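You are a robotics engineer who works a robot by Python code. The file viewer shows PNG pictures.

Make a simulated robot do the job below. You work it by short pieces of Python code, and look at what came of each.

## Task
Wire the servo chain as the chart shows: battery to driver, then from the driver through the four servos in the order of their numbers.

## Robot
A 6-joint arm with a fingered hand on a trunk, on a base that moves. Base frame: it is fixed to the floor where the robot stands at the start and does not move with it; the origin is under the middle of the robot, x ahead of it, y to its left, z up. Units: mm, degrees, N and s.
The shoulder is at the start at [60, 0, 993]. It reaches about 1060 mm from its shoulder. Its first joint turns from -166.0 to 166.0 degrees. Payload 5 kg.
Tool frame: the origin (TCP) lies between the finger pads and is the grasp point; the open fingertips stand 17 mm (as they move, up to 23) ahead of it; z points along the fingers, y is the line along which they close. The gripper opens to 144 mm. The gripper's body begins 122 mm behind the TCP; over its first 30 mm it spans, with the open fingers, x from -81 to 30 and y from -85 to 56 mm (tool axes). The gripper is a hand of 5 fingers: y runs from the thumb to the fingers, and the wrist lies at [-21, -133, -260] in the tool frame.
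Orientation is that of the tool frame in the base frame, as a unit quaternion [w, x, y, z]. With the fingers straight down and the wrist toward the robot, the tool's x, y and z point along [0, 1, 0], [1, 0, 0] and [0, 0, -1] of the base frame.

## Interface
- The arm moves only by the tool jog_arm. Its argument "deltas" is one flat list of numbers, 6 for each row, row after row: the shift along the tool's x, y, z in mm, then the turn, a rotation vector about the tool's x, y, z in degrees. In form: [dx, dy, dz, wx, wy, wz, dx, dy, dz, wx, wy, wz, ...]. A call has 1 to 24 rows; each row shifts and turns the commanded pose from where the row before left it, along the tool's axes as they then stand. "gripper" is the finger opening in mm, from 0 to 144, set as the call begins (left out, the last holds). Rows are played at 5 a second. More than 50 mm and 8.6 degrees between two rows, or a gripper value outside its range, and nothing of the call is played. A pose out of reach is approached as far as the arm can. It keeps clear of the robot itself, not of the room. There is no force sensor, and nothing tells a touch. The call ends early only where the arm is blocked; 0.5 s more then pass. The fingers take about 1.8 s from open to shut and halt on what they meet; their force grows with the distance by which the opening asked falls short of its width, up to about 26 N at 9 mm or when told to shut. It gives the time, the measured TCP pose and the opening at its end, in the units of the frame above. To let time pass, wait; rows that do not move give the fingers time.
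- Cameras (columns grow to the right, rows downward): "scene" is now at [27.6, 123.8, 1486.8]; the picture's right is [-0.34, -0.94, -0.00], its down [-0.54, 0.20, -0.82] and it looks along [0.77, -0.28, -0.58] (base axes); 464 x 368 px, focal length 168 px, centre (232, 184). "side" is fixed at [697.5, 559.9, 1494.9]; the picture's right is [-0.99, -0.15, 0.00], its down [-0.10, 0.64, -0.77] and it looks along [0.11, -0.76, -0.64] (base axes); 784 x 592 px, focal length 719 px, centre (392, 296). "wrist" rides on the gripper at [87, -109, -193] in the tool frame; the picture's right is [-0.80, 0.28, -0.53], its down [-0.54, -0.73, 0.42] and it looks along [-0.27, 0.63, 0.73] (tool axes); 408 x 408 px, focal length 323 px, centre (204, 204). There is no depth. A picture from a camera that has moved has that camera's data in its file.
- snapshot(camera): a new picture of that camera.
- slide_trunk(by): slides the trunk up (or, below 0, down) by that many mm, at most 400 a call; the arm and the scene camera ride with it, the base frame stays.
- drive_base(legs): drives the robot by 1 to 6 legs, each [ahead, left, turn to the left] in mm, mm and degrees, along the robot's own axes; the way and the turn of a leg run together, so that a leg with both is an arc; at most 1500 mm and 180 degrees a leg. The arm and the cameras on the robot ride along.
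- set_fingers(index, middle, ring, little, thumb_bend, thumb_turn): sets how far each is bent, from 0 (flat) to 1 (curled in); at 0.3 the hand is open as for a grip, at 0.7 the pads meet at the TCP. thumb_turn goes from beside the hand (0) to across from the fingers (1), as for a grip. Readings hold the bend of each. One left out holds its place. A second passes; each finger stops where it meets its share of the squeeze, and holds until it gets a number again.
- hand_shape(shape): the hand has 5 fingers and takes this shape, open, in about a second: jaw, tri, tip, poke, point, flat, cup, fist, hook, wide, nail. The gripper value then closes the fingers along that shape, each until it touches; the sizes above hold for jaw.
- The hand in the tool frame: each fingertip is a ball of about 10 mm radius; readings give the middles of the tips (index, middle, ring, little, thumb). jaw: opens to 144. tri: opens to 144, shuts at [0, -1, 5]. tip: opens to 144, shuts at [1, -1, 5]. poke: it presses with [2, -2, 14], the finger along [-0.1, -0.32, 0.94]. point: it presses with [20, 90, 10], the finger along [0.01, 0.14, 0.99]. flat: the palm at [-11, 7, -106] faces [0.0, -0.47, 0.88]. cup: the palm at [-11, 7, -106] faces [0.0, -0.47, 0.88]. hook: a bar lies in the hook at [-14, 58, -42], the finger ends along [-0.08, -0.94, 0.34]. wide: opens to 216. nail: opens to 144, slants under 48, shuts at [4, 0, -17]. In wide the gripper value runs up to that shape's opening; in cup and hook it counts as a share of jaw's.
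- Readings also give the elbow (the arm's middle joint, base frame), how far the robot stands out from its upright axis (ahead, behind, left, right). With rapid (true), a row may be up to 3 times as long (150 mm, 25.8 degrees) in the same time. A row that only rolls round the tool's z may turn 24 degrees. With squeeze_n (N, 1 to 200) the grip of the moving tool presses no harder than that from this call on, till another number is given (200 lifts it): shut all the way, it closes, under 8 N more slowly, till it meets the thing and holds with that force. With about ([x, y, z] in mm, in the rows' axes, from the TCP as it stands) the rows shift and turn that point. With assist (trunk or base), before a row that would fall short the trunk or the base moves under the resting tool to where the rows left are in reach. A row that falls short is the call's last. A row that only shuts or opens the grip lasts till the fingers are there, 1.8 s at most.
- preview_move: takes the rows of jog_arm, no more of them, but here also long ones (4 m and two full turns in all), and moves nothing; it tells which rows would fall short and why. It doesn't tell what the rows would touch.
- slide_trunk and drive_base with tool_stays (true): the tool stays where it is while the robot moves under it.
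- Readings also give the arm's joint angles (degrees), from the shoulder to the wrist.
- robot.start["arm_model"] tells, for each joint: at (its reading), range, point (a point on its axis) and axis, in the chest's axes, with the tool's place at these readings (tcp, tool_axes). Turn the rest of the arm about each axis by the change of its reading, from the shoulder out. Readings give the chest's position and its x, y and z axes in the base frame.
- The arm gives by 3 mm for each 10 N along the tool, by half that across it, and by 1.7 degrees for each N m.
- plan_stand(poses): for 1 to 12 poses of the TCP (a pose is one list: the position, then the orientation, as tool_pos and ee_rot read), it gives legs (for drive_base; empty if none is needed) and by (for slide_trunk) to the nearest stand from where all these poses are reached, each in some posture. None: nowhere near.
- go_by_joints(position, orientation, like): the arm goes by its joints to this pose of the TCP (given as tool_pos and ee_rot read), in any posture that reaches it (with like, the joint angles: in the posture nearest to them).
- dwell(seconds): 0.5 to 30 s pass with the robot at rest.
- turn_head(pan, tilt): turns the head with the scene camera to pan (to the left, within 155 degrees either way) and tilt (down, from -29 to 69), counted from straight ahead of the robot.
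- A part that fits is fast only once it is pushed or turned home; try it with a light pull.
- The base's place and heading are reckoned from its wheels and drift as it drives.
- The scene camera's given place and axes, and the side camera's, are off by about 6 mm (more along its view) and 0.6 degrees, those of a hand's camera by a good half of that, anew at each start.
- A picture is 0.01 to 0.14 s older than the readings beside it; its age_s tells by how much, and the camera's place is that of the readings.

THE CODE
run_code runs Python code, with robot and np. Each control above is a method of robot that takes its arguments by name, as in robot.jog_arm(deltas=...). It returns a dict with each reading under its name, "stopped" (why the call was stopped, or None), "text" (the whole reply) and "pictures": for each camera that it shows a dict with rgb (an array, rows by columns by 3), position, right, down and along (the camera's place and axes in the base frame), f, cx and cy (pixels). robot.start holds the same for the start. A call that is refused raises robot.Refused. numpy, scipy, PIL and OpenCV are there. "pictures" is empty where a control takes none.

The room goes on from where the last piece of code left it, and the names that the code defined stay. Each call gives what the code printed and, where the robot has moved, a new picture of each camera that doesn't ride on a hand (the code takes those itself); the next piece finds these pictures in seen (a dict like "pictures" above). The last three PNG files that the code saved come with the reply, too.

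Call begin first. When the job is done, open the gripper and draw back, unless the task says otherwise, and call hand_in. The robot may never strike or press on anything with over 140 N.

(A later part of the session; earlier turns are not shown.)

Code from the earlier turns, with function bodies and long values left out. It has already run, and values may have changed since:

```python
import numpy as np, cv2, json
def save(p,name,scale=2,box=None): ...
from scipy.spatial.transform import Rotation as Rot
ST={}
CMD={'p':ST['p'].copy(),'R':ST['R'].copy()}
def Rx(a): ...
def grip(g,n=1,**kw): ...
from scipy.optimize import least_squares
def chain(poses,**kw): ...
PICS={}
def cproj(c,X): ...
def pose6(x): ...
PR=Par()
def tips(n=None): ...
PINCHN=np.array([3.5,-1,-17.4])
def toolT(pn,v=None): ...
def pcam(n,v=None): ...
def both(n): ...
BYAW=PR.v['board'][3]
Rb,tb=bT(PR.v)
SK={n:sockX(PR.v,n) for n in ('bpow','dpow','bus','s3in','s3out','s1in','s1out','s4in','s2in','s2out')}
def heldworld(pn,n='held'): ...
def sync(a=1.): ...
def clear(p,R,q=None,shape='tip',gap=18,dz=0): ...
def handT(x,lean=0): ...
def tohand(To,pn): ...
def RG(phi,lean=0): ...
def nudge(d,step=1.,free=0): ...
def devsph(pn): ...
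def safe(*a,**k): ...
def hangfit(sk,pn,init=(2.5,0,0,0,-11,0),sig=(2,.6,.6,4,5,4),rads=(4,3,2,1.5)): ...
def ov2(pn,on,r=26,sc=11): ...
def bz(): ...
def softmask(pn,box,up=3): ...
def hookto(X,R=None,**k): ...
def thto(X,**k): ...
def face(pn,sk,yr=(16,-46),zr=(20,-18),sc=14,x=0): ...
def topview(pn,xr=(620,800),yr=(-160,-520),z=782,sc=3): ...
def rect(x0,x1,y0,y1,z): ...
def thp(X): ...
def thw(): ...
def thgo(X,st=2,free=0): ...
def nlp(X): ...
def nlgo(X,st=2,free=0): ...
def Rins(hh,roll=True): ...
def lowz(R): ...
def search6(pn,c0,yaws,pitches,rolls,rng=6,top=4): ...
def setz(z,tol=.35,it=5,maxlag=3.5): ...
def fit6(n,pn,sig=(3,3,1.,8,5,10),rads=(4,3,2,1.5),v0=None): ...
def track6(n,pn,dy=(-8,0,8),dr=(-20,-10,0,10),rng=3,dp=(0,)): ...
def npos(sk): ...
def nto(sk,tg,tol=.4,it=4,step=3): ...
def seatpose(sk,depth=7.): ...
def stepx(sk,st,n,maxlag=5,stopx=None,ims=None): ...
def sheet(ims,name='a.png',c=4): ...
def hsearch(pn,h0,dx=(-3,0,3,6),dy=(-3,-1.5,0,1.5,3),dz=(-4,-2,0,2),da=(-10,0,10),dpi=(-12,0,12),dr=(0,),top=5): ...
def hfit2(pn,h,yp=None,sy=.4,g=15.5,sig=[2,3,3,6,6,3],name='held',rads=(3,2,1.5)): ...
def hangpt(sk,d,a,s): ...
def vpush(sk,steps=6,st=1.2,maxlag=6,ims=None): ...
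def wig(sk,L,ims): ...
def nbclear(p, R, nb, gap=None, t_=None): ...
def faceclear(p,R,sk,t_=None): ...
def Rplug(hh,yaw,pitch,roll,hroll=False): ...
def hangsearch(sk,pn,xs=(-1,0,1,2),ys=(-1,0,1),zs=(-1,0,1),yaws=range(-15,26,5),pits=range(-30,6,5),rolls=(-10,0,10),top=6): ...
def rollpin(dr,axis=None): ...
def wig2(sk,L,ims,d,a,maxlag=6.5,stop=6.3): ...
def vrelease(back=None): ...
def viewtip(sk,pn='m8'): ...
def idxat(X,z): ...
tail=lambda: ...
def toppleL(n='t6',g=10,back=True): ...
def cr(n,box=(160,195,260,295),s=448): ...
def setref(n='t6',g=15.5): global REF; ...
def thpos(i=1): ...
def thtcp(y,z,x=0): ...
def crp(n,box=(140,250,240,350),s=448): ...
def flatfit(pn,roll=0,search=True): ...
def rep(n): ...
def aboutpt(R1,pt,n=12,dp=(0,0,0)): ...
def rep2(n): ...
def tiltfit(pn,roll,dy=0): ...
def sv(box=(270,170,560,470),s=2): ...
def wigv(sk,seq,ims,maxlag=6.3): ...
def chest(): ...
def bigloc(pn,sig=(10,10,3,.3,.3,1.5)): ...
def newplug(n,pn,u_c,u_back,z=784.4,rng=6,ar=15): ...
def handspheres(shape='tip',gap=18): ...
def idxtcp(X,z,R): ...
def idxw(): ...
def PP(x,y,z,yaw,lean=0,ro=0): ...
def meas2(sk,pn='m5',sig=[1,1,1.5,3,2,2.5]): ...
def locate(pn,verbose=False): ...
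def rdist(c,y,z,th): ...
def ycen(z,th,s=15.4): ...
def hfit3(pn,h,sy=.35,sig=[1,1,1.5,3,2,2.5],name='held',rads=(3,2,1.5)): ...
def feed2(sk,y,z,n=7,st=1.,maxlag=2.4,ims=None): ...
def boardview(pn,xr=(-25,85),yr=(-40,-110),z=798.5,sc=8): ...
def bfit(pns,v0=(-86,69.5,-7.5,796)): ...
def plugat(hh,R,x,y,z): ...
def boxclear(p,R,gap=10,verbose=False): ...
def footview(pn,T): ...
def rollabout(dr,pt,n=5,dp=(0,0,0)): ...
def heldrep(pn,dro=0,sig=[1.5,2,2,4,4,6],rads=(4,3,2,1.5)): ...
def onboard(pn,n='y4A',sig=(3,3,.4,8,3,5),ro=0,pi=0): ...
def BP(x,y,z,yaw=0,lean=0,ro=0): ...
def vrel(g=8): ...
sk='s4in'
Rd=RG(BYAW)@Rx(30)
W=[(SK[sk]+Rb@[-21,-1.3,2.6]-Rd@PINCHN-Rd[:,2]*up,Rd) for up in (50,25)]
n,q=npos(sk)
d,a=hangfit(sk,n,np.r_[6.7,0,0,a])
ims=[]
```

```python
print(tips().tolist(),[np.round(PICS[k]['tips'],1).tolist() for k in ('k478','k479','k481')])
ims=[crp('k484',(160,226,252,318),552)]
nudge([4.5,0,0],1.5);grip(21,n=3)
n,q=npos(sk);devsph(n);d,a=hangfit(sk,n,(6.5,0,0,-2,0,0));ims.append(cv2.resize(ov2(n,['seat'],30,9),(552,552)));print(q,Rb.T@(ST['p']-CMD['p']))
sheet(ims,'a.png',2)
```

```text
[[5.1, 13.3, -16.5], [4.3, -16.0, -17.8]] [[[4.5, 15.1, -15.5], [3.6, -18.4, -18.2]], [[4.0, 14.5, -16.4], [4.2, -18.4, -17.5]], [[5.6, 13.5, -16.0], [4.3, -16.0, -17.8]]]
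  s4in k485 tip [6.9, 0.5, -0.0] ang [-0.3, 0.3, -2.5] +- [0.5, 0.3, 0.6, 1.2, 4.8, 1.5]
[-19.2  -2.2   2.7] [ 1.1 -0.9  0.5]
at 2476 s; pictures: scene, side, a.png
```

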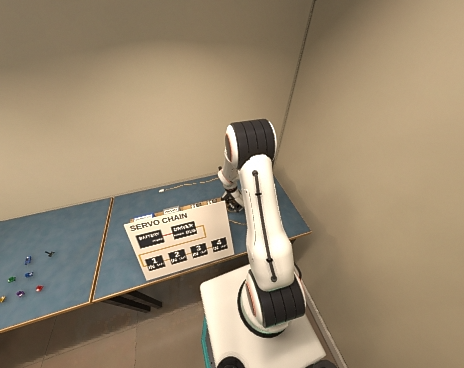

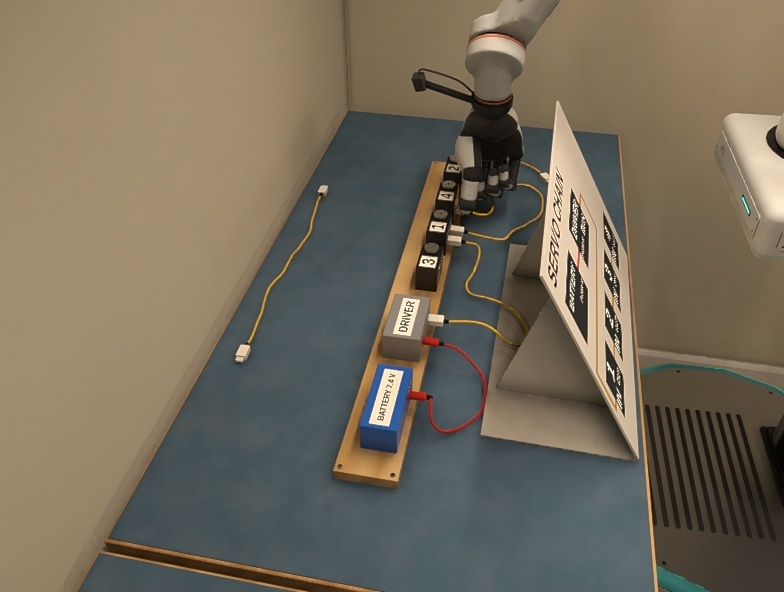

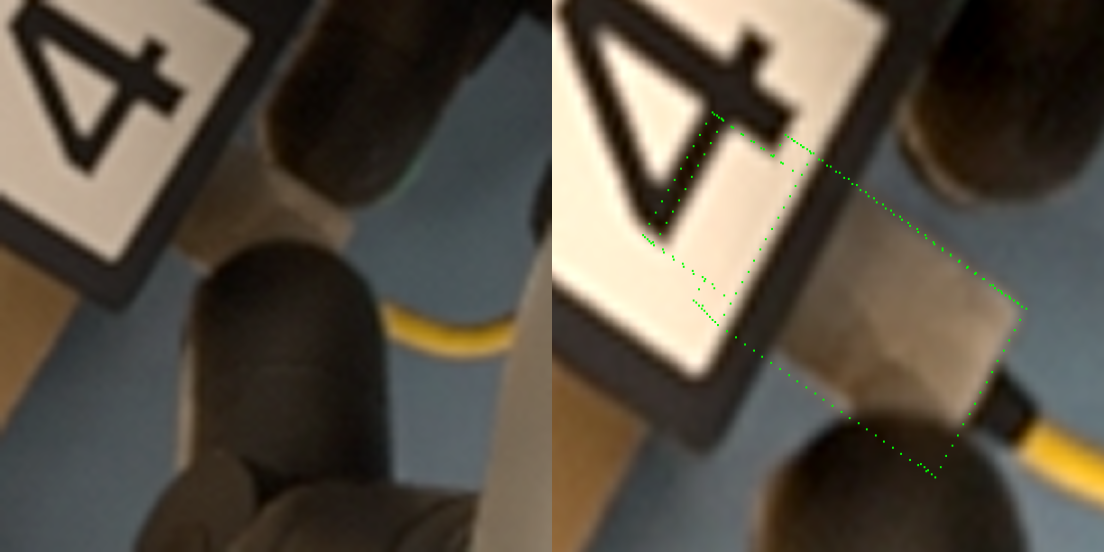

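```python
grip(19,n=2)
R8=RG(BYAW)@Rx(6);p=SK[sk]+Rb@[-18,0,6.3]-R8@PINCHN
print(boxclear(p,R8,19),clear(p,R8,None,'nail',19),nbclear(p,R8,'s1out'))
nudge([0,0,2],1);aboutpt(R8,PINCHN,n=12);sync(.3) 
n,q=nto(sk,(-15,0.3,6.0),tol=.3)
grip(0,n=4,squeeze_n=15)
n,q=npos(sk);devsph(n);d,a=hangfit(sk,n,(6.7,0,0,0,0,0));h=tohand(pose6(PR.v['seat']),n);print(q,ST['r']['finger_gap'],np.round(h,1),nbclear(ST['p'],ST['R'],'s1out'))
PR.v['held']=h.copy()
ims=[];stepx(sk,-1.1,7,maxlag=5.5,stopx=4,ims=ims)
sheet(ims,'a.png',4)
```

```text
(np.float64(6.1), [4.0, 42.0, -28.0]) {'chart': 40, 'dev': 6, 'table': 31, 'wall': 199, 'rwall': 326} 10.0
 pinch [-14.8   0.3   6.3] lag [ 2.2  0.8 -0.1]
  s4in k489 tip [6.6, -0.2, 0.1] ang [-1.8, -1.3, -0.1] +- [0.8, 0.6, 0.6, 2.4, 4.2, 4.0]
[-15.    0.3   6.6] 9.1 [18.1  0.1 10.9 -1.6 -1.5 -6.1] 12.8
k490 pinch [-15.2   0.5   6.6] tip [6.4 0.1 0.2] lag [ 2.8  0.9 -0.1] gap 9.0
k491 pinch [-15.4   0.2   7.2] tip [ 6.2 -0.2  0.7] lag [ 4.  -0.1 -0.1] gap 8.9
k492 pinch [-15.9   0.4   6.9] tip [5.7 0.  0.5] lag [ 4.3  0.6 -0.7] gap 8.8
k493 pinch [-15.9   0.4   6.8] tip [5.6 0.  0.4] lag [ 5.4  0.6 -0.6] gap 8.8
k494 pinch [-17.    0.5   7.1] tip [4.6 0.1 0.7] lag [ 4.8  0.5 -0.4] gap 8.3
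k495 pinch [-17.4   0.6   7.4] tip [4.2 0.2 1. ] lag [ 5.4  0.7 -0.1] gap 8.2
k496 pinch [-18.6   0.2   7.4] tip [ 3.  -0.1  1. ] lag [ 4.8 -1.1  1. ] gap 8.6
at 2488 s; pictures: scene, side, a.png
```

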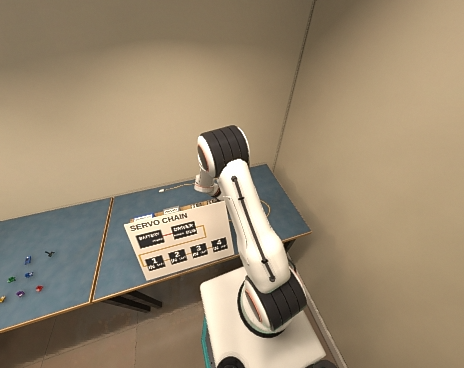

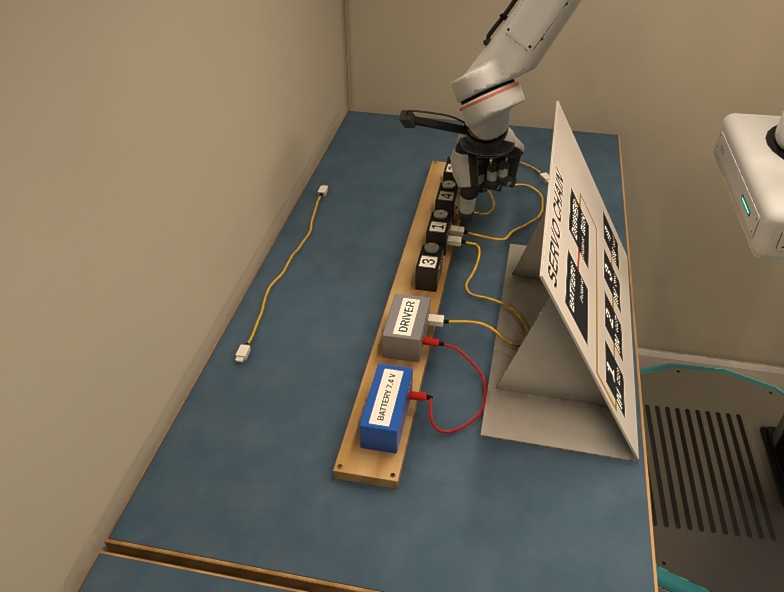

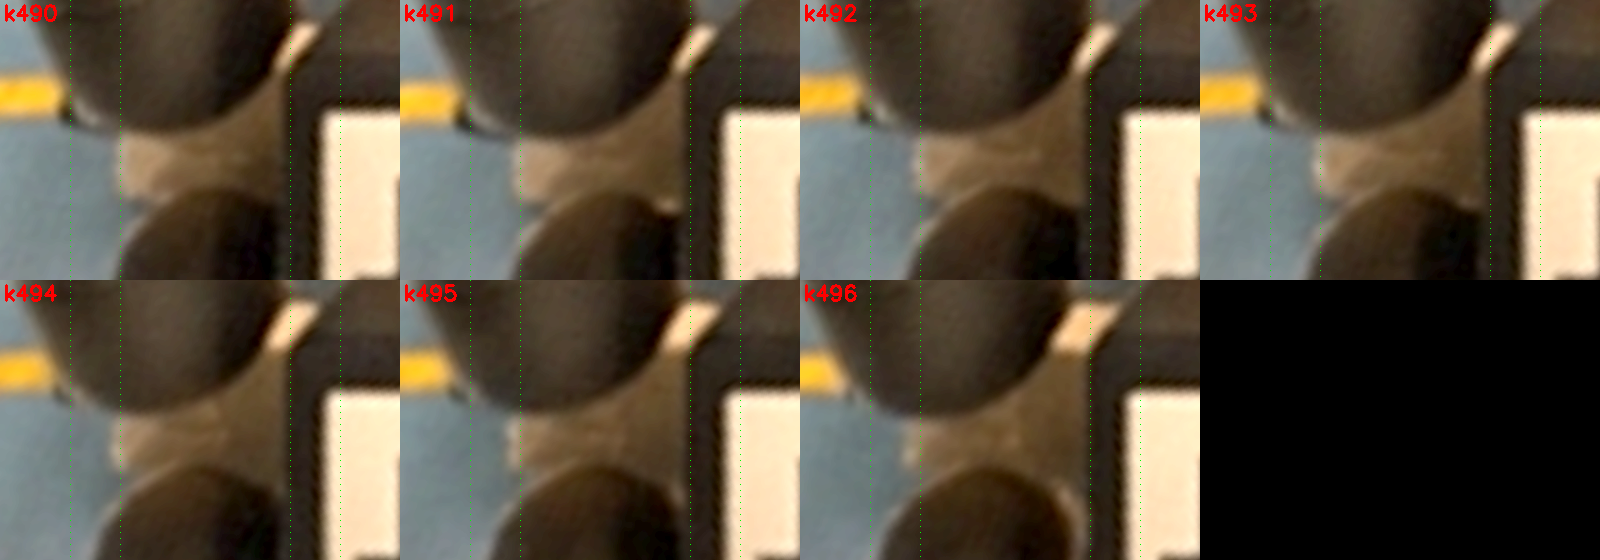

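```python
grip(0,n=2,squeeze_n=20)
ims=[];wigv(sk,[[-.6,0,-.8],[-.6,-.6,-.5],[-.6,0,0]],ims)
sheet(ims,'a.png',4)
```

```text
k497 [-0.6, 0, -0.8] pinch [-19.5  -0.1   7.3] lag [ 5.2 -1.9  1.3] gap 7.1
k498 [-0.6, -0.6, -0.5] pinch [-19.5  -0.1   7.1] lag [ 5.7 -1.3  1.8] gap 7.1
k499 [-0.6, 0, 0] pinch [-24.2  -0.3   4.8] lag [ 1.4 -0.  -1.1] gap 6.0
at 2490 s; pictures: scene, side, a.png
```

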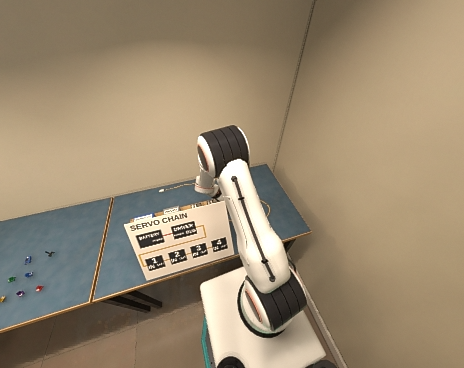

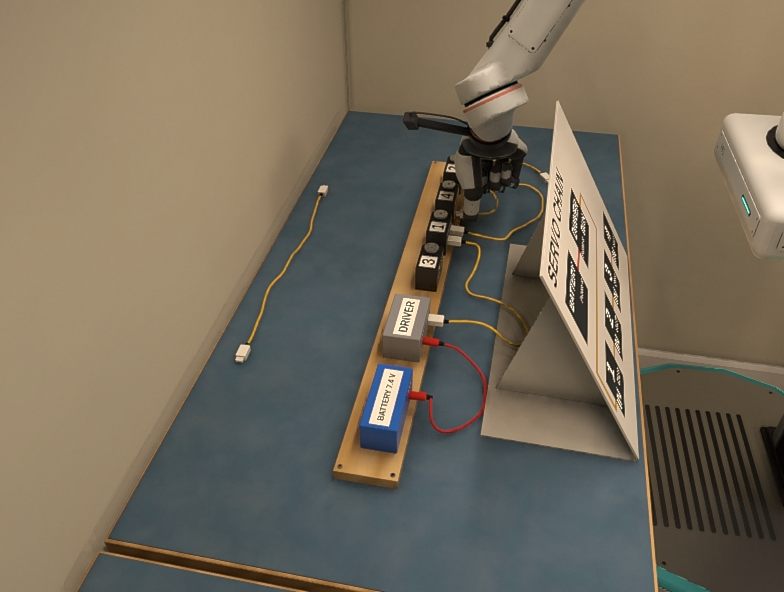

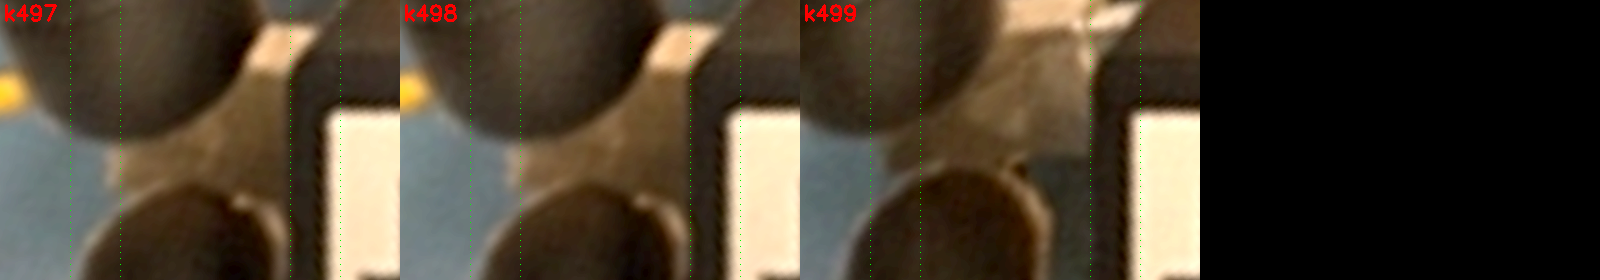

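```python
grip(0,n=2,squeeze_n=9)
n,q=npos(sk);devsph(n);print(q,ST['r']['finger_gap'],tips().tolist())
L=hsearch(n,[22,0,9,0,0,-5],dx=(-3,-1.5,0,1.5),dy=(-2,0,2),dz=(-4,-2,0,2),da=(-8,0,8),dpi=(-20,-10,0,10),dr=(-10,0,10),top=4)
ims=[]
for s,h in L[:2]:
    im=hfit3(n,h,sig=[2,2,2,6,8,8]);R_,t_=heldworld(n)
    print(s,h,np.round(Rot.from_matrix(Rb.T@R_).as_euler('ZYX',degrees=True),1),np.round(Rb.T@(t_+7*R_[:,0]-SK[sk]),1));ims.append(im)
sheet(ims,'a.png',2)
```

```text
[-24.   -0.4   4.9] 6.1 [[5.3, 12.1, -16.4], [2.4, -16.0, -17.9]]
  held@ k500 [23.3, 2.6, 5.5, 4.5, -4.5, -5.6] +- [2.0, 0.8, 1.4, 2.5, 4.5, 1.6] gap 6.1
-233.0 [ 23.5   0.    5.    0.  -20.    5. ] [ 4.  -5.   0.4] [ 2.8  2.9 -6.2]
  held@ k500 [23.1, 3.4, 6.5, 7.5, -6.1, -5.8] +- [2.0, 0.8, 1.4, 2.5, 4.5, 1.6] gap 6.1
-234.0 [ 23.5   2.    5.    8.  -20.    5. ] [ 6.8 -6.9  0.2] [ 2.6  4.  -4.8]
at 2491 s; pictures: scene, side, a.png
```

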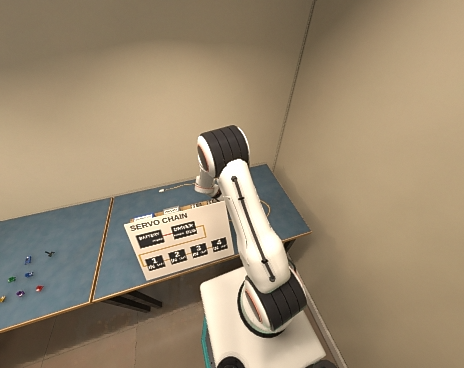

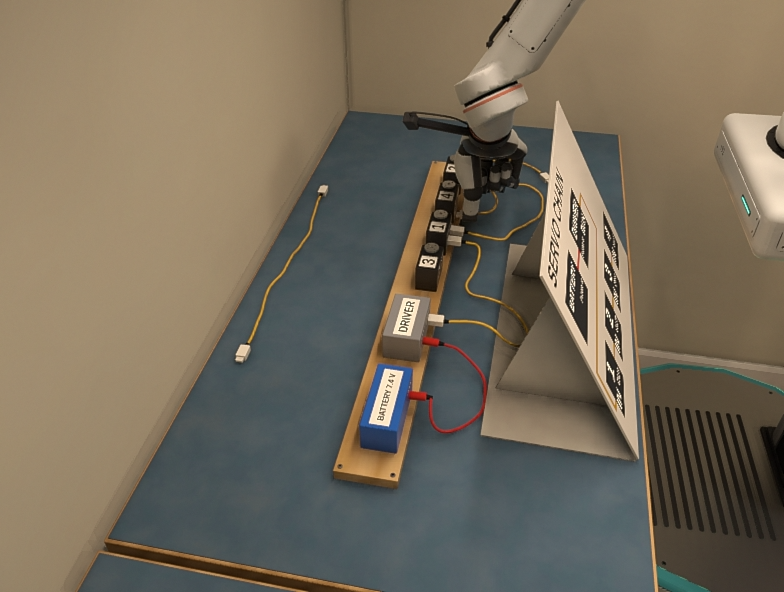

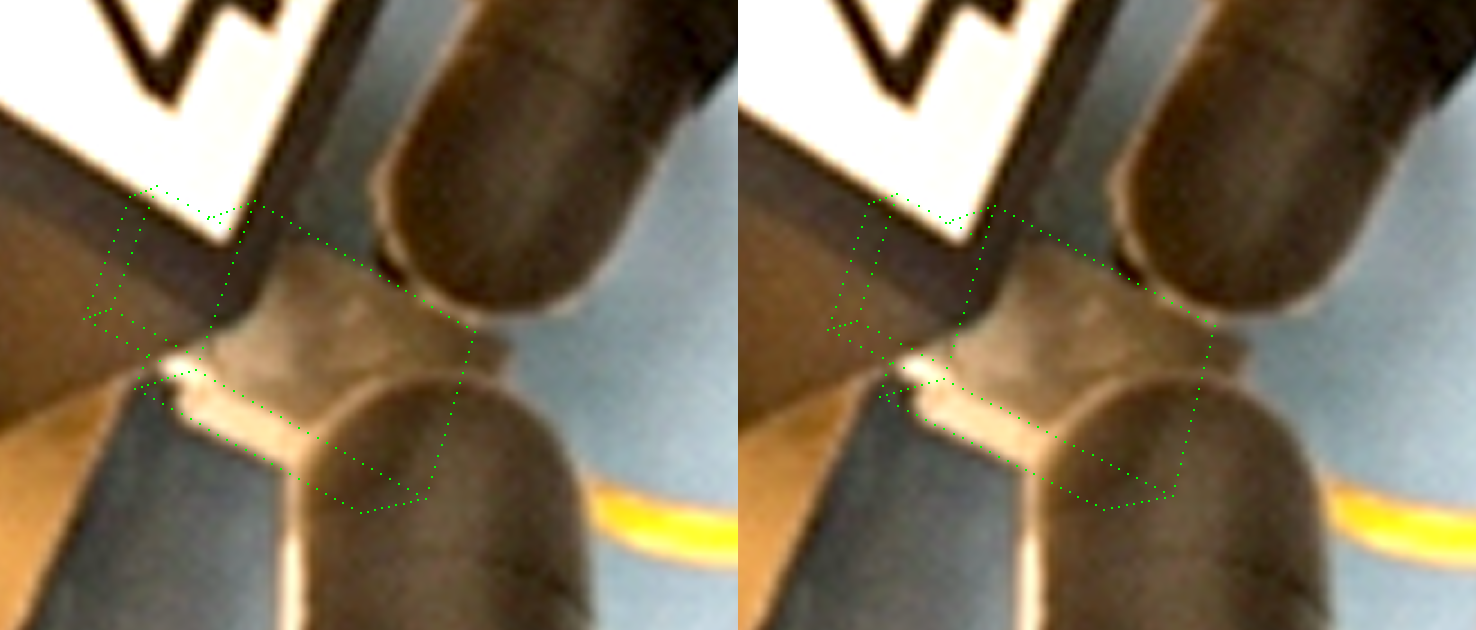

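```python
nudge([-8,0,0],1.5)
n,q=npos(sk);devsph(n);print(q,ST['r']['finger_gap'],tips().tolist())
L=hsearch(n,[20,1,7,0,0,-5],dx=(-1.5,0,1.5),dy=(-2,0,2),dz=(-4,-2,0,2),da=(-8,0,8),dpi=(-10,0,10,20),dr=(-10,0,10),top=4)
ims=[]
for s,h in L[:2]:
    im=hfit3(n,h,sy=2,sig=[2,2,2,6,8,8]);R_,t_=heldworld(n)
    print(s,h,np.round(Rot.from_matrix(Rb.T@R_).as_euler('ZYX',degrees=True),1),np.round(Rb.T@(t_+7*R_[:,0]-SK[sk]),1));ims.append(im)
sheet(ims,'a.png',2)
```

```text
[-31.2  -0.2   4.7] 6.1 [[5.3, 12.1, -16.4], [2.8, -15.8, -17.5]]
  held@ k501 [18.2, 2.4, 5.1, -2.0, -7.5, -22.1] +- [0.6, 0.7, 1.3, 3.1, 4.6, 2.5] gap 6.1
-171.0 [ 18.5   3.    5.   -8.  -10.   -5. ] [ -2.7  -7.3 -16. ] [-9.6  2.2 -6.5]
  held@ k501 [18.3, 2.3, 5.3, -0.2, -4.7, -27.4] +- [0.7, 0.8, 1.4, 3.2, 5.3, 1.6] gap 6.1
-172.0 [ 18.5   3.    5.   -8.  -10.  -15. ] [ -0.7  -4.8 -21.3] [-9.4  2.3 -6.6]
at 2493 s; pictures: scene, side, a.png
```

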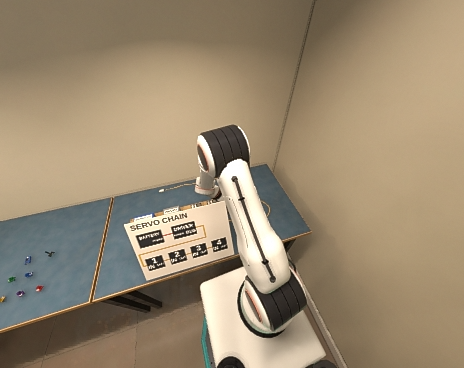

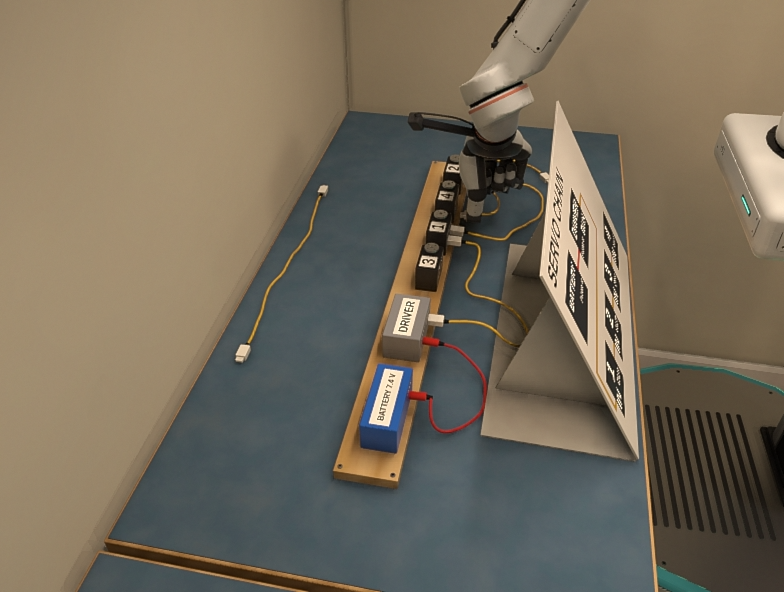

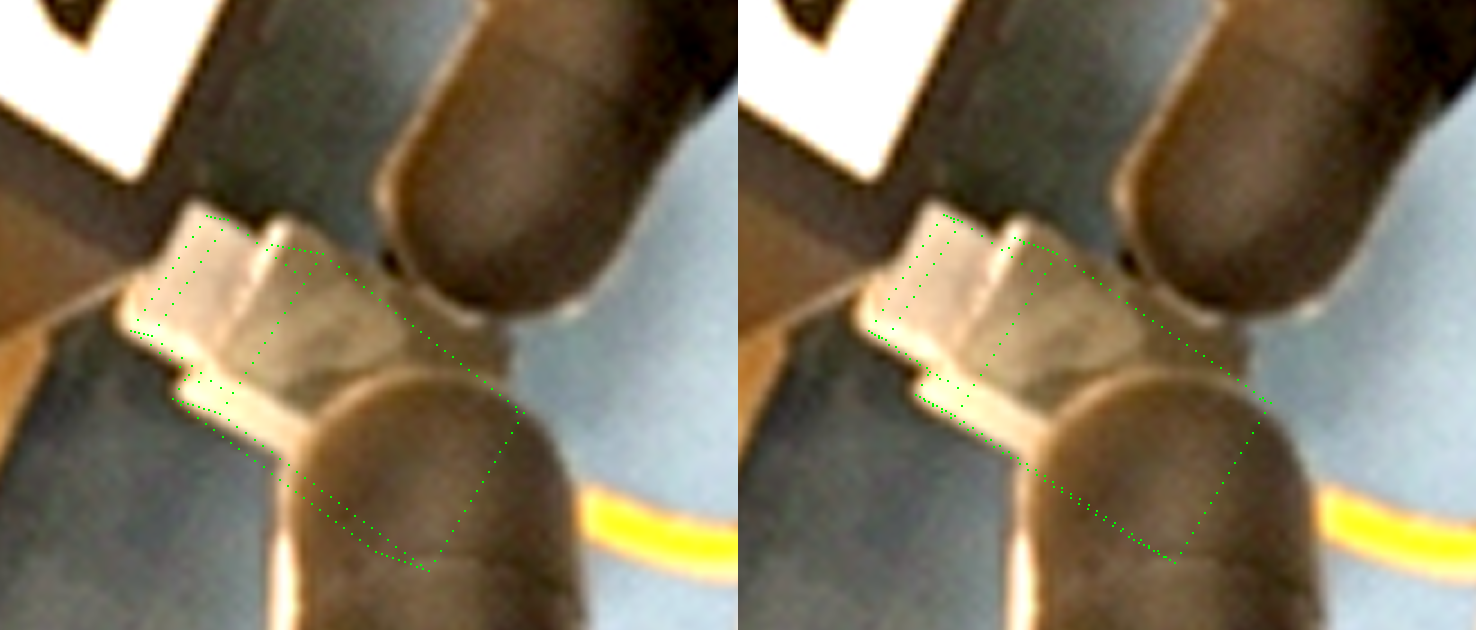

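```python
def cornerfit(pn,pts,h0,box0=(160,226),sc=9,sig=(3,3,3,15,15,15)):
    c=pcam(pn);Rt,t=toolT(pn);X=np.array([p[0] for p in pts],float);U=np.array([p[1] for p in pts],float)/sc+box0
    def f(h):
        Rh,th=handT(h);W=(X@Rh.T+th)@Rt.T+t;return np.r_[((cproj(c,W)-U)/.5).ravel(),(h-np.array(h0))/np.array(sig)]
    o=least_squares(f,np.array(h0,float));print(np.round(o.x,1),np.round(o.fun[:-6]*.5,1));return o.x
h=cornerfit(n,[((7,-5.2,2),(195,203)),((7,5.2,-2),(118,315)),((0,-7.1,4.4),(288,218)),((0,7.1,-4.4),(175,392)),((-22,-7.1,4.4),(515,343))],[20.5,1.5,6.5,2,0,-5])
im=hfit3(n,h,sy=3,sig=[1,1,1.5,3,3,4],rads=(2,1.5));R_,t_=heldworld(n)
print(np.round(Rot.from_matrix(Rb.T@R_).as_euler('ZYX',degrees=True),1),np.round(Rb.T@(t_+7*R_[:,0]-SK[sk]),1));save(im,'a.png',1)
```

```text
[ 19.5   0.3   3.4   3.3  -1.1 -14.4] [-0.1 -0.6  0.   1.   0.4 -0.3 -0.4 -0.3  0.2  0.1]
  held@ k501 [19.2, 0.3, 3.1, 2.0, 0.8, -7.9] +- [0.4, 0.5, 0.9, 1.3, 1.7, 1.7] gap 6.1
[ 2.1  0.5 -1.8] [-8.6  0.9 -9.6]
at 2493 s; pictures: a.png
```

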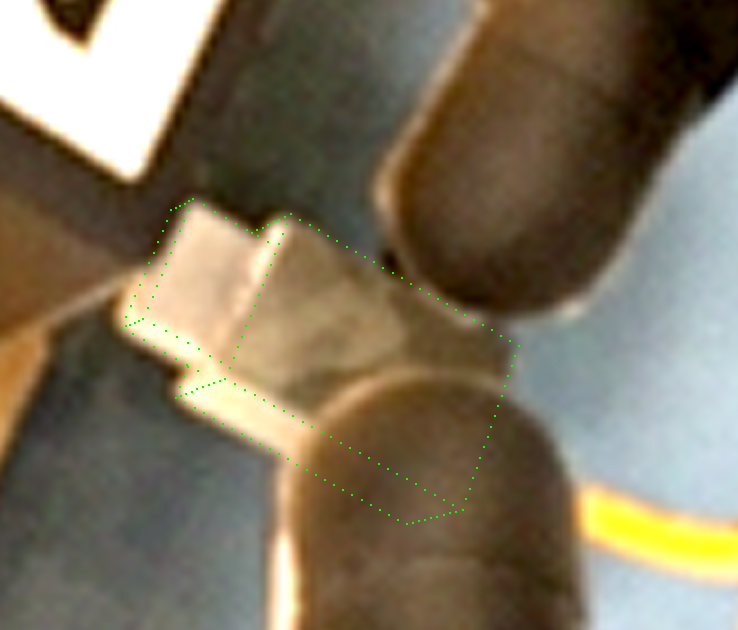

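```python
def hrep(pn,sig=[1,1,1.5,3,3,4],rads=(3,2,1.5),loc=True,sk_=None):
    both(pn)
    if loc: locate(pn);devsph(pn)
    im=hfit3(pn,PR.v['held'].copy(),sy=3,sig=sig,rads=rads);R_,t_=heldworld(pn)
    print('   ang',np.round(Rot.from_matrix(Rb.T@R_).as_euler('ZYX',degrees=True),1),'tip',np.round(Rb.T@(t_+7*R_[:,0]-SK[sk_ or sk]),1),'lag',np.round(Rb.T@(ST['p']-CMD['p']),1));return cv2.resize(im,(492,420))
nudge([-3,0,25],4);ims=[hrep('z20')]
Rc=RG(BYAW)@Rx(8)
safe([PP(715,-510,885,BYAW,0,8),PP(712,-560,900,BYAW,0,8)],cl=4,step=7,rstep=2);ims.append(hrep('z21',loc=False))
ims2=[sv((400,100,620,260),4)]
safe([PP(705,-640,895,BYAW,0,8)],cl=4,step=7,rstep=2);ims.append(hrep('z22',loc=False));ims2.append(sv((400,100,620,260),4))
sheet(ims,'a.png',3);sheet(ims2,'b.png',2)
```

```text
held@ z20 [19.2, 0.3, 2.5, 2.2, 4.8, -1.2] +- [0.3, 0.5, 0.9, 1.1, 1.7, 1.6] gap 6.1
   ang [2.7 4.4 4.9] tip [-10.9   1.1  14.9] lag [ 2.5  0.7 -0.2]
at [ 708.9 -557.7  882.1] err [ 0.3  0.7 -0.5] [ 0.3 -0.  -0. ] gap 6.1 J [1.6, 29.2, 0.0, 114.1, -56.3, 53.5, 109.7]
  held@ z21 [19.0, 0.1, 2.0, 2.6, 4.5, 0.8] +- [0.4, 0.5, 0.9, 1.2, 1.8, 1.5] gap 6.1
   ang [3.2 4.  9.1] tip [ -3.3 -66.1  65.4] lag [ 0.1  0.3 -0.2]
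at [ 702.7 -637.8  878.4] err [1.1 0.6 0.8] [-0.2  0.1 -0. ] gap 5.9 J [10.9, 30.1, 0.0, 113.4, -58.9, 49.2, 105.6]
  held@ z22 [19.4, -0.5, 1.8, -0.2, 4.3, -2.4] +- [0.4, 0.5, 0.9, 1.2, 1.7, 1.4] gap 5.9
   ang [0.5 4.5 5.4] tip [  -3.7 -147.6   61.9] lag [0.4 0.3 0.3]
at 2501 s; pictures: scene, side, a.png, b.png
```

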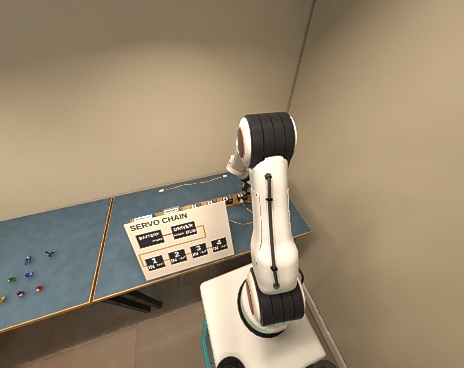

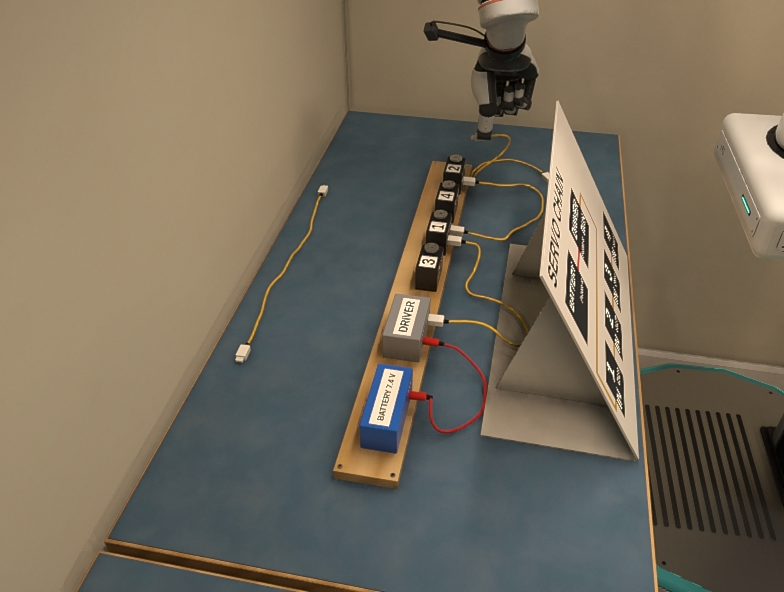

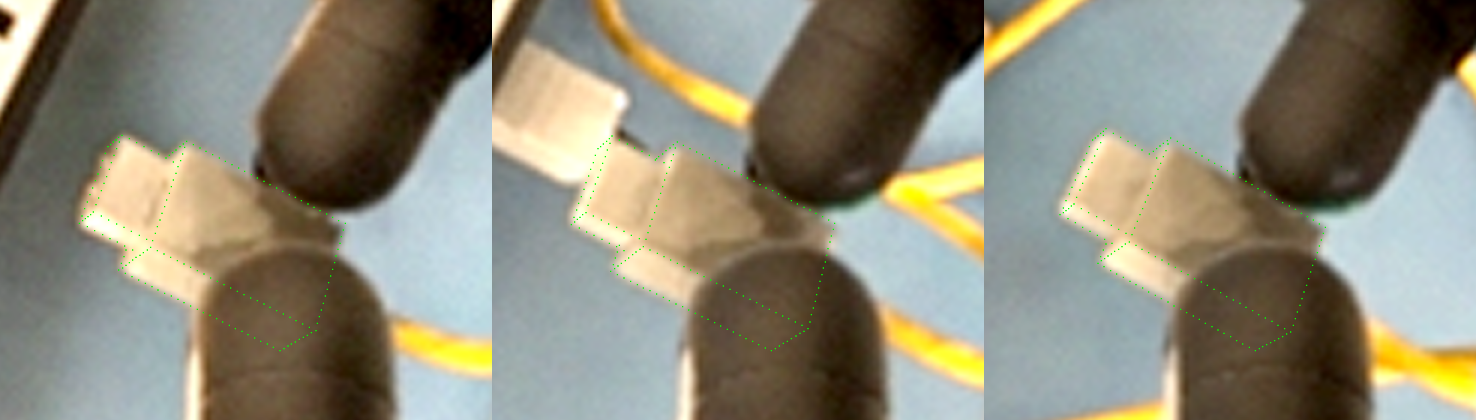

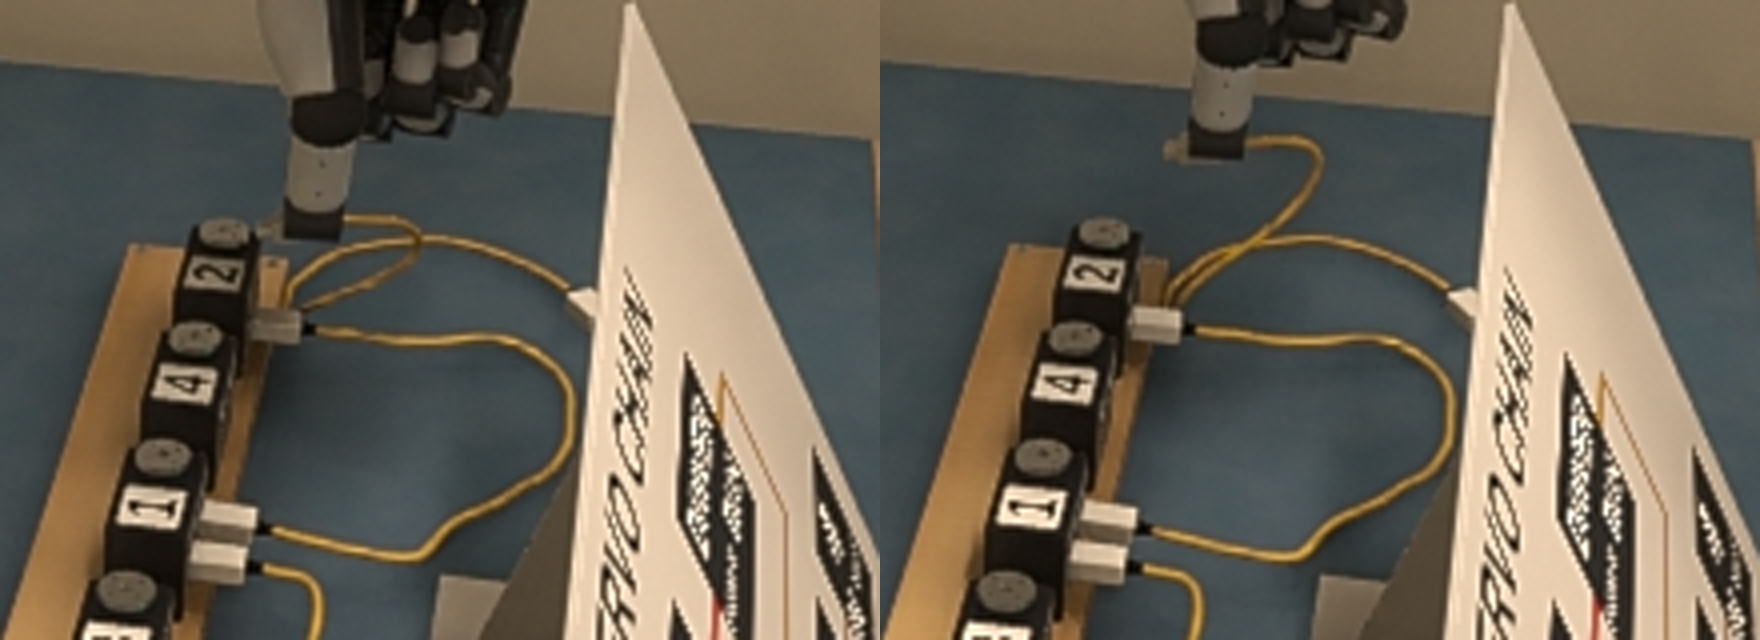

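```python
save(PICS['z22']['rgb'],'a.png',2)
W=[PP(720,-680,960,BYAW,0,6),PP(700,-760,960,0,0,0),PP(660,-770,900,10,0,0),PP(660,-750,850,15,0,0),PP(680,-680,840,5,0,4),PP(695,-625,835,BYAW,0,6)]
for m,q in chain(W,step=12,rstep=3): print('  ',{k:m[k] for k in ('chart','table','rwall','dev','jump','err','j6')},np.round(q))
```

```text
{'chart': 119, 'table': 112, 'rwall': 138, 'dev': 57, 'jump': 2, 'err': np.float64(0.0), 'j6': 50} [ 14.  26.   0. 109. -58.  55.  95.]
   {'chart': 178, 'table': 168, 'rwall': 61, 'dev': 112, 'jump': 1, 'err': np.float64(0.0), 'j6': 50} [ 21.  26.   0. 111. -69.  50.  98.]
   {'chart': 168, 'table': 110, 'rwall': 50, 'dev': 123, 'jump': 3, 'err': np.float64(0.0), 'j6': 35} [ 26.  28.   0. 120. -85.  35. 113.]
   {'chart': 136, 'table': 60, 'rwall': 54, 'dev': 100, 'jump': 3, 'err': np.float64(0.0), 'j6': 32} [  25.   33.    0.  122. -101.   32.  128.]
   {'chart': 82, 'table': 49, 'rwall': 79, 'dev': 46, 'jump': 4, 'err': np.float64(0.0), 'j6': 33} [ 15.  35.   0. 119. -79.  38. 121.]
   {'chart': 53, 'table': 43, 'rwall': 148, 'dev': 27, 'jump': 3, 'err': np.float64(0.0), 'j6': 40} [  8.  37.   0. 115. -67.  45. 120.]
at 2501 s; pictures: a.png
```

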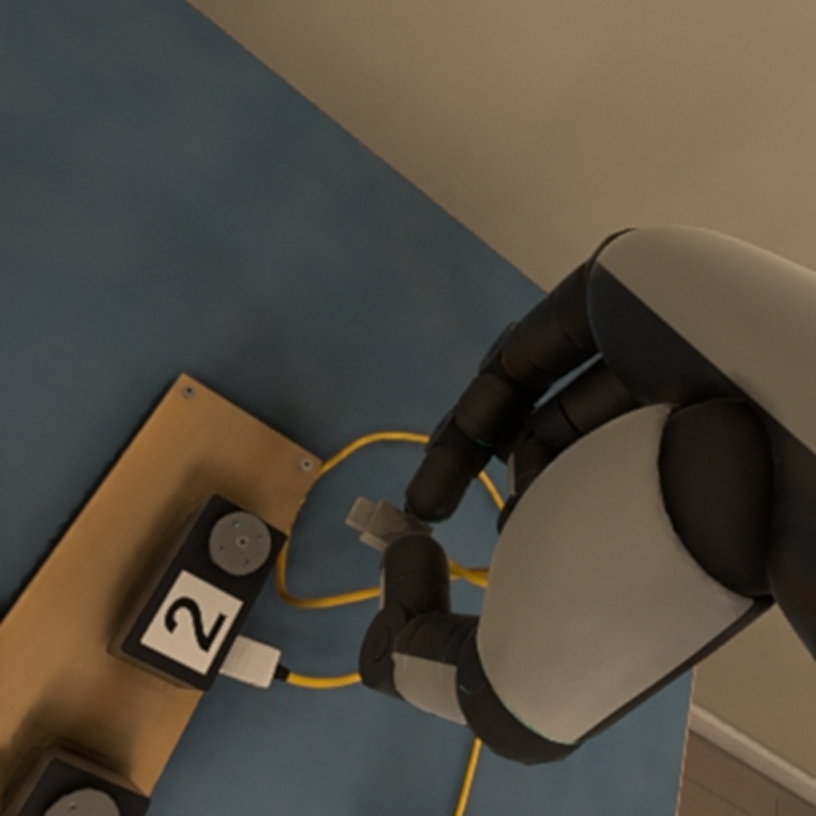

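```python
W=[PP(730,-690,960,5,0,6),PP(770,-770,990,15,0,0),PP(770,-775,900,25,0,0)]
W2=[PP(755,-745,860,28,0,0),PP(715,-690,850,25,0,0),PP(700,-645,850,10,0,3),PP(697,-622,850,BYAW,0,5)]
for m,q in chain(W+W2,step=12,rstep=3): print('  ',{k:m[k] for k in ('chart','table','rwall','dev','jump','err','j6')},np.round(q))
ims2=[];safe(W[:2],cl=8,step=10,rstep=2);ims2.append(sv((400,60,620,260),4));safe(W[2:],cl=8,step=10,rstep=2);ims2.append(sv((400,60,620,260),4))
im=hrep('z23',loc=False);sheet(ims2,'b.png',2);save(im,'a.png',1)
```

```text
{'chart': 118, 'table': 111, 'rwall': 129, 'dev': 56, 'jump': 2, 'err': np.float64(0.0), 'j6': 49} [ 16.  26.   0. 109. -58.  50.  89.]
   {'chart': 189, 'table': 172, 'rwall': 55, 'dev': 116, 'jump': 1, 'err': np.float64(0.0), 'j6': 44} [ 22.  28.   0. 102. -63.  44.  81.]
   {'chart': 194, 'table': 110, 'rwall': 42, 'dev': 103, 'jump': 2, 'err': np.float64(0.0), 'j6': 29} [ 24.  36.   0. 105. -77.  29.  95.]
   {'chart': 153, 'table': 70, 'rwall': 48, 'dev': 60, 'jump': 4, 'err': np.float64(0.0), 'j6': 26} [ 22.  38.   0. 110. -92.  26. 112.]
   {'chart': 92, 'table': 60, 'rwall': 78, 'dev': 29, 'jump': 3, 'err': np.float64(0.0), 'j6': 27} [  17.   34.    0.  120. -100.   31.  126.]
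   {'chart': 57, 'table': 59, 'rwall': 133, 'dev': 26, 'jump': 4, 'err': np.float64(0.0), 'j6': 32} [ 11.  34.   0. 119. -79.  40. 120.]
   {'chart': 55, 'table': 58, 'rwall': 179, 'dev': 27, 'jump': 3, 'err': np.float64(0.0), 'j6': 41} [  7.  35.   0. 115. -66.  47. 119.]
at [ 766.  -772.7  973.1] err [-0.9 -0.8  0.5] [ 0.1  0.1 -0.1] gap 4.3 J [21.7, 28.3, 0.0, 101.9, -63.1, 43.9, 80.6]
at [ 767.6 -775.9  881.6] err [ 0.3  1.5 -1. ] [0.  0.  0.1] gap 4.3 J [24.1, 36.0, 0.0, 105.1, -77.0, 28.4, 95.0]
  held@ z23 [19.1, -0.6, 0.7, -0.5, 8.0, 0.7] +- [0.3, 0.5, 0.9, 1.0, 1.5, 2.2] gap 4.3
   ang [27.9  8.   0.9] tip [  64.3 -268.7   64.6] lag [ 0.1  0.6 -0.4]
at 2508 s; pictures: scene, side, b.png, a.png
```

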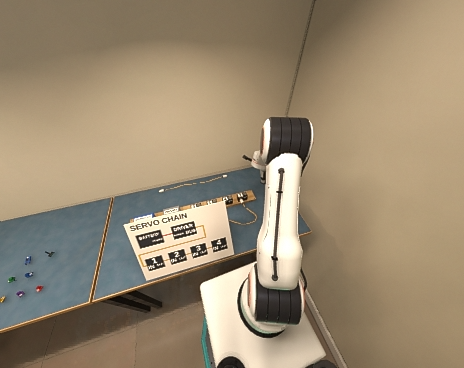

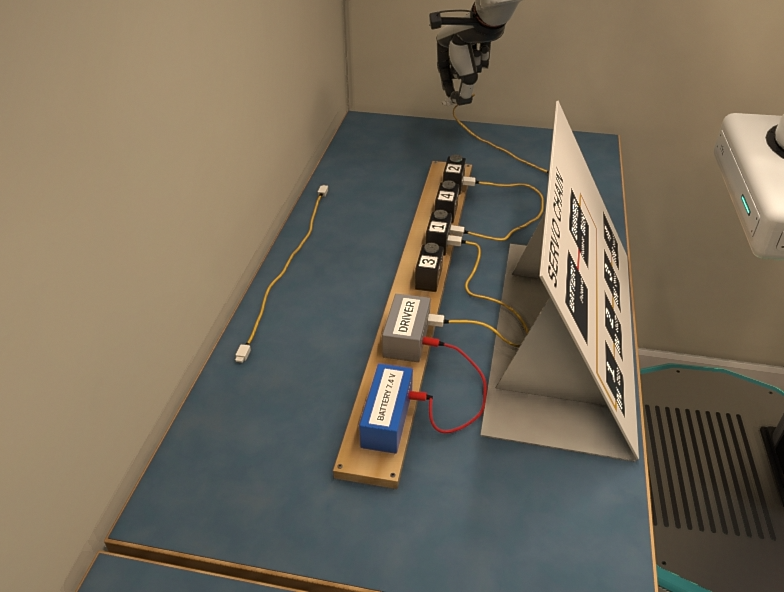

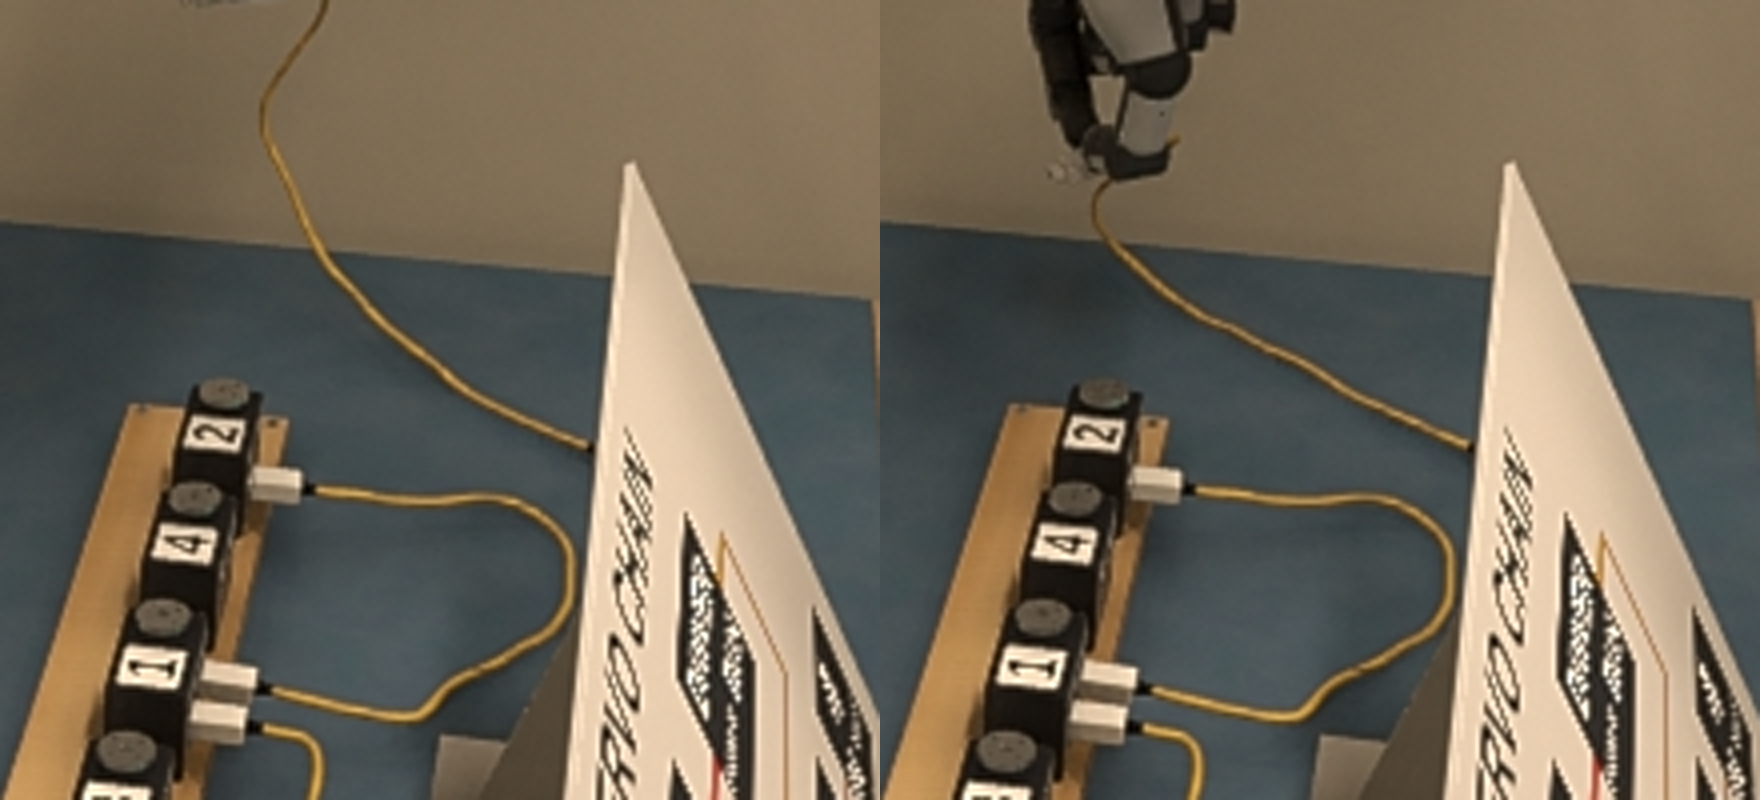

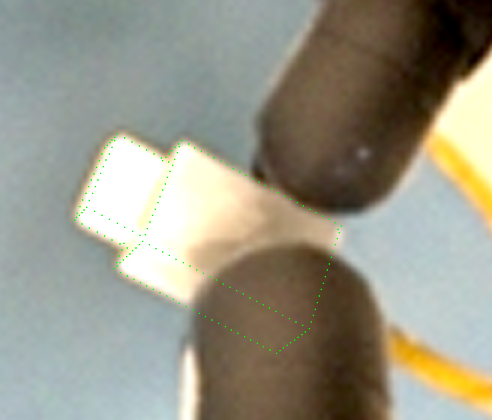

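```python
sk='s2out';ims=[];ims2=[]
safe([PP(750,-760,860,28,0,0),PP(705,-720,845,28,0,0)],cl=8,step=6,rstep=1.5);ims.append(hrep('z24',loc=False));ims2.append(sv((400,100,620,260),4))
safe([PP(690,-660,840,15,2,2)],cl=8,step=6,rstep=1.5);ims.append(hrep('z25',loc=False));ims2.append(sv((400,100,620,260),4))
sheet(ims2,'b.png',2);sheet(ims,'a.png',2);save(PICS['z25']['rgb'],'c.png',2)
```

```text
at [ 702.6 -722.9  829.4] err [ 0.2 -0.4  1.8] [-0.1  0.1 -0.1] gap 5.3 J [22.0, 34.8, 0.0, 120.0, -108.5, 26.8, 129.3]
  held@ z24 [18.4, 0.0, 0.1, 0.2, 11.5, 2.5] +- [0.3, 0.5, 0.9, 0.9, 1.4, 2.4] gap 5.3
   ang [31.5 11.5  2.4] tip [ -4.2 -94.9   9.6] lag [ 0.1 -0.1  0.7]
at [ 687.1 -662.   822.7] err [ 1.  -0.6 -0. ] [-0.1 -0.1  0.3] gap 5.3 J [12.6, 34.8, 0.0, 120.2, -86.6, 37.5, 121.5]
  held@ z25 [18.6, -0.1, -0.2, -1.1, 15.1, 1.7] +- [0.3, 0.5, 0.9, 0.9, 1.5, 1.9] gap 5.3
   ang [18.1 17.1  3.7] tip [-21.  -38.8   1.7] lag [ 0.4 -0.2 -0. ]
at 2515 s; pictures: scene, side, b.png, a.png, c.png
```

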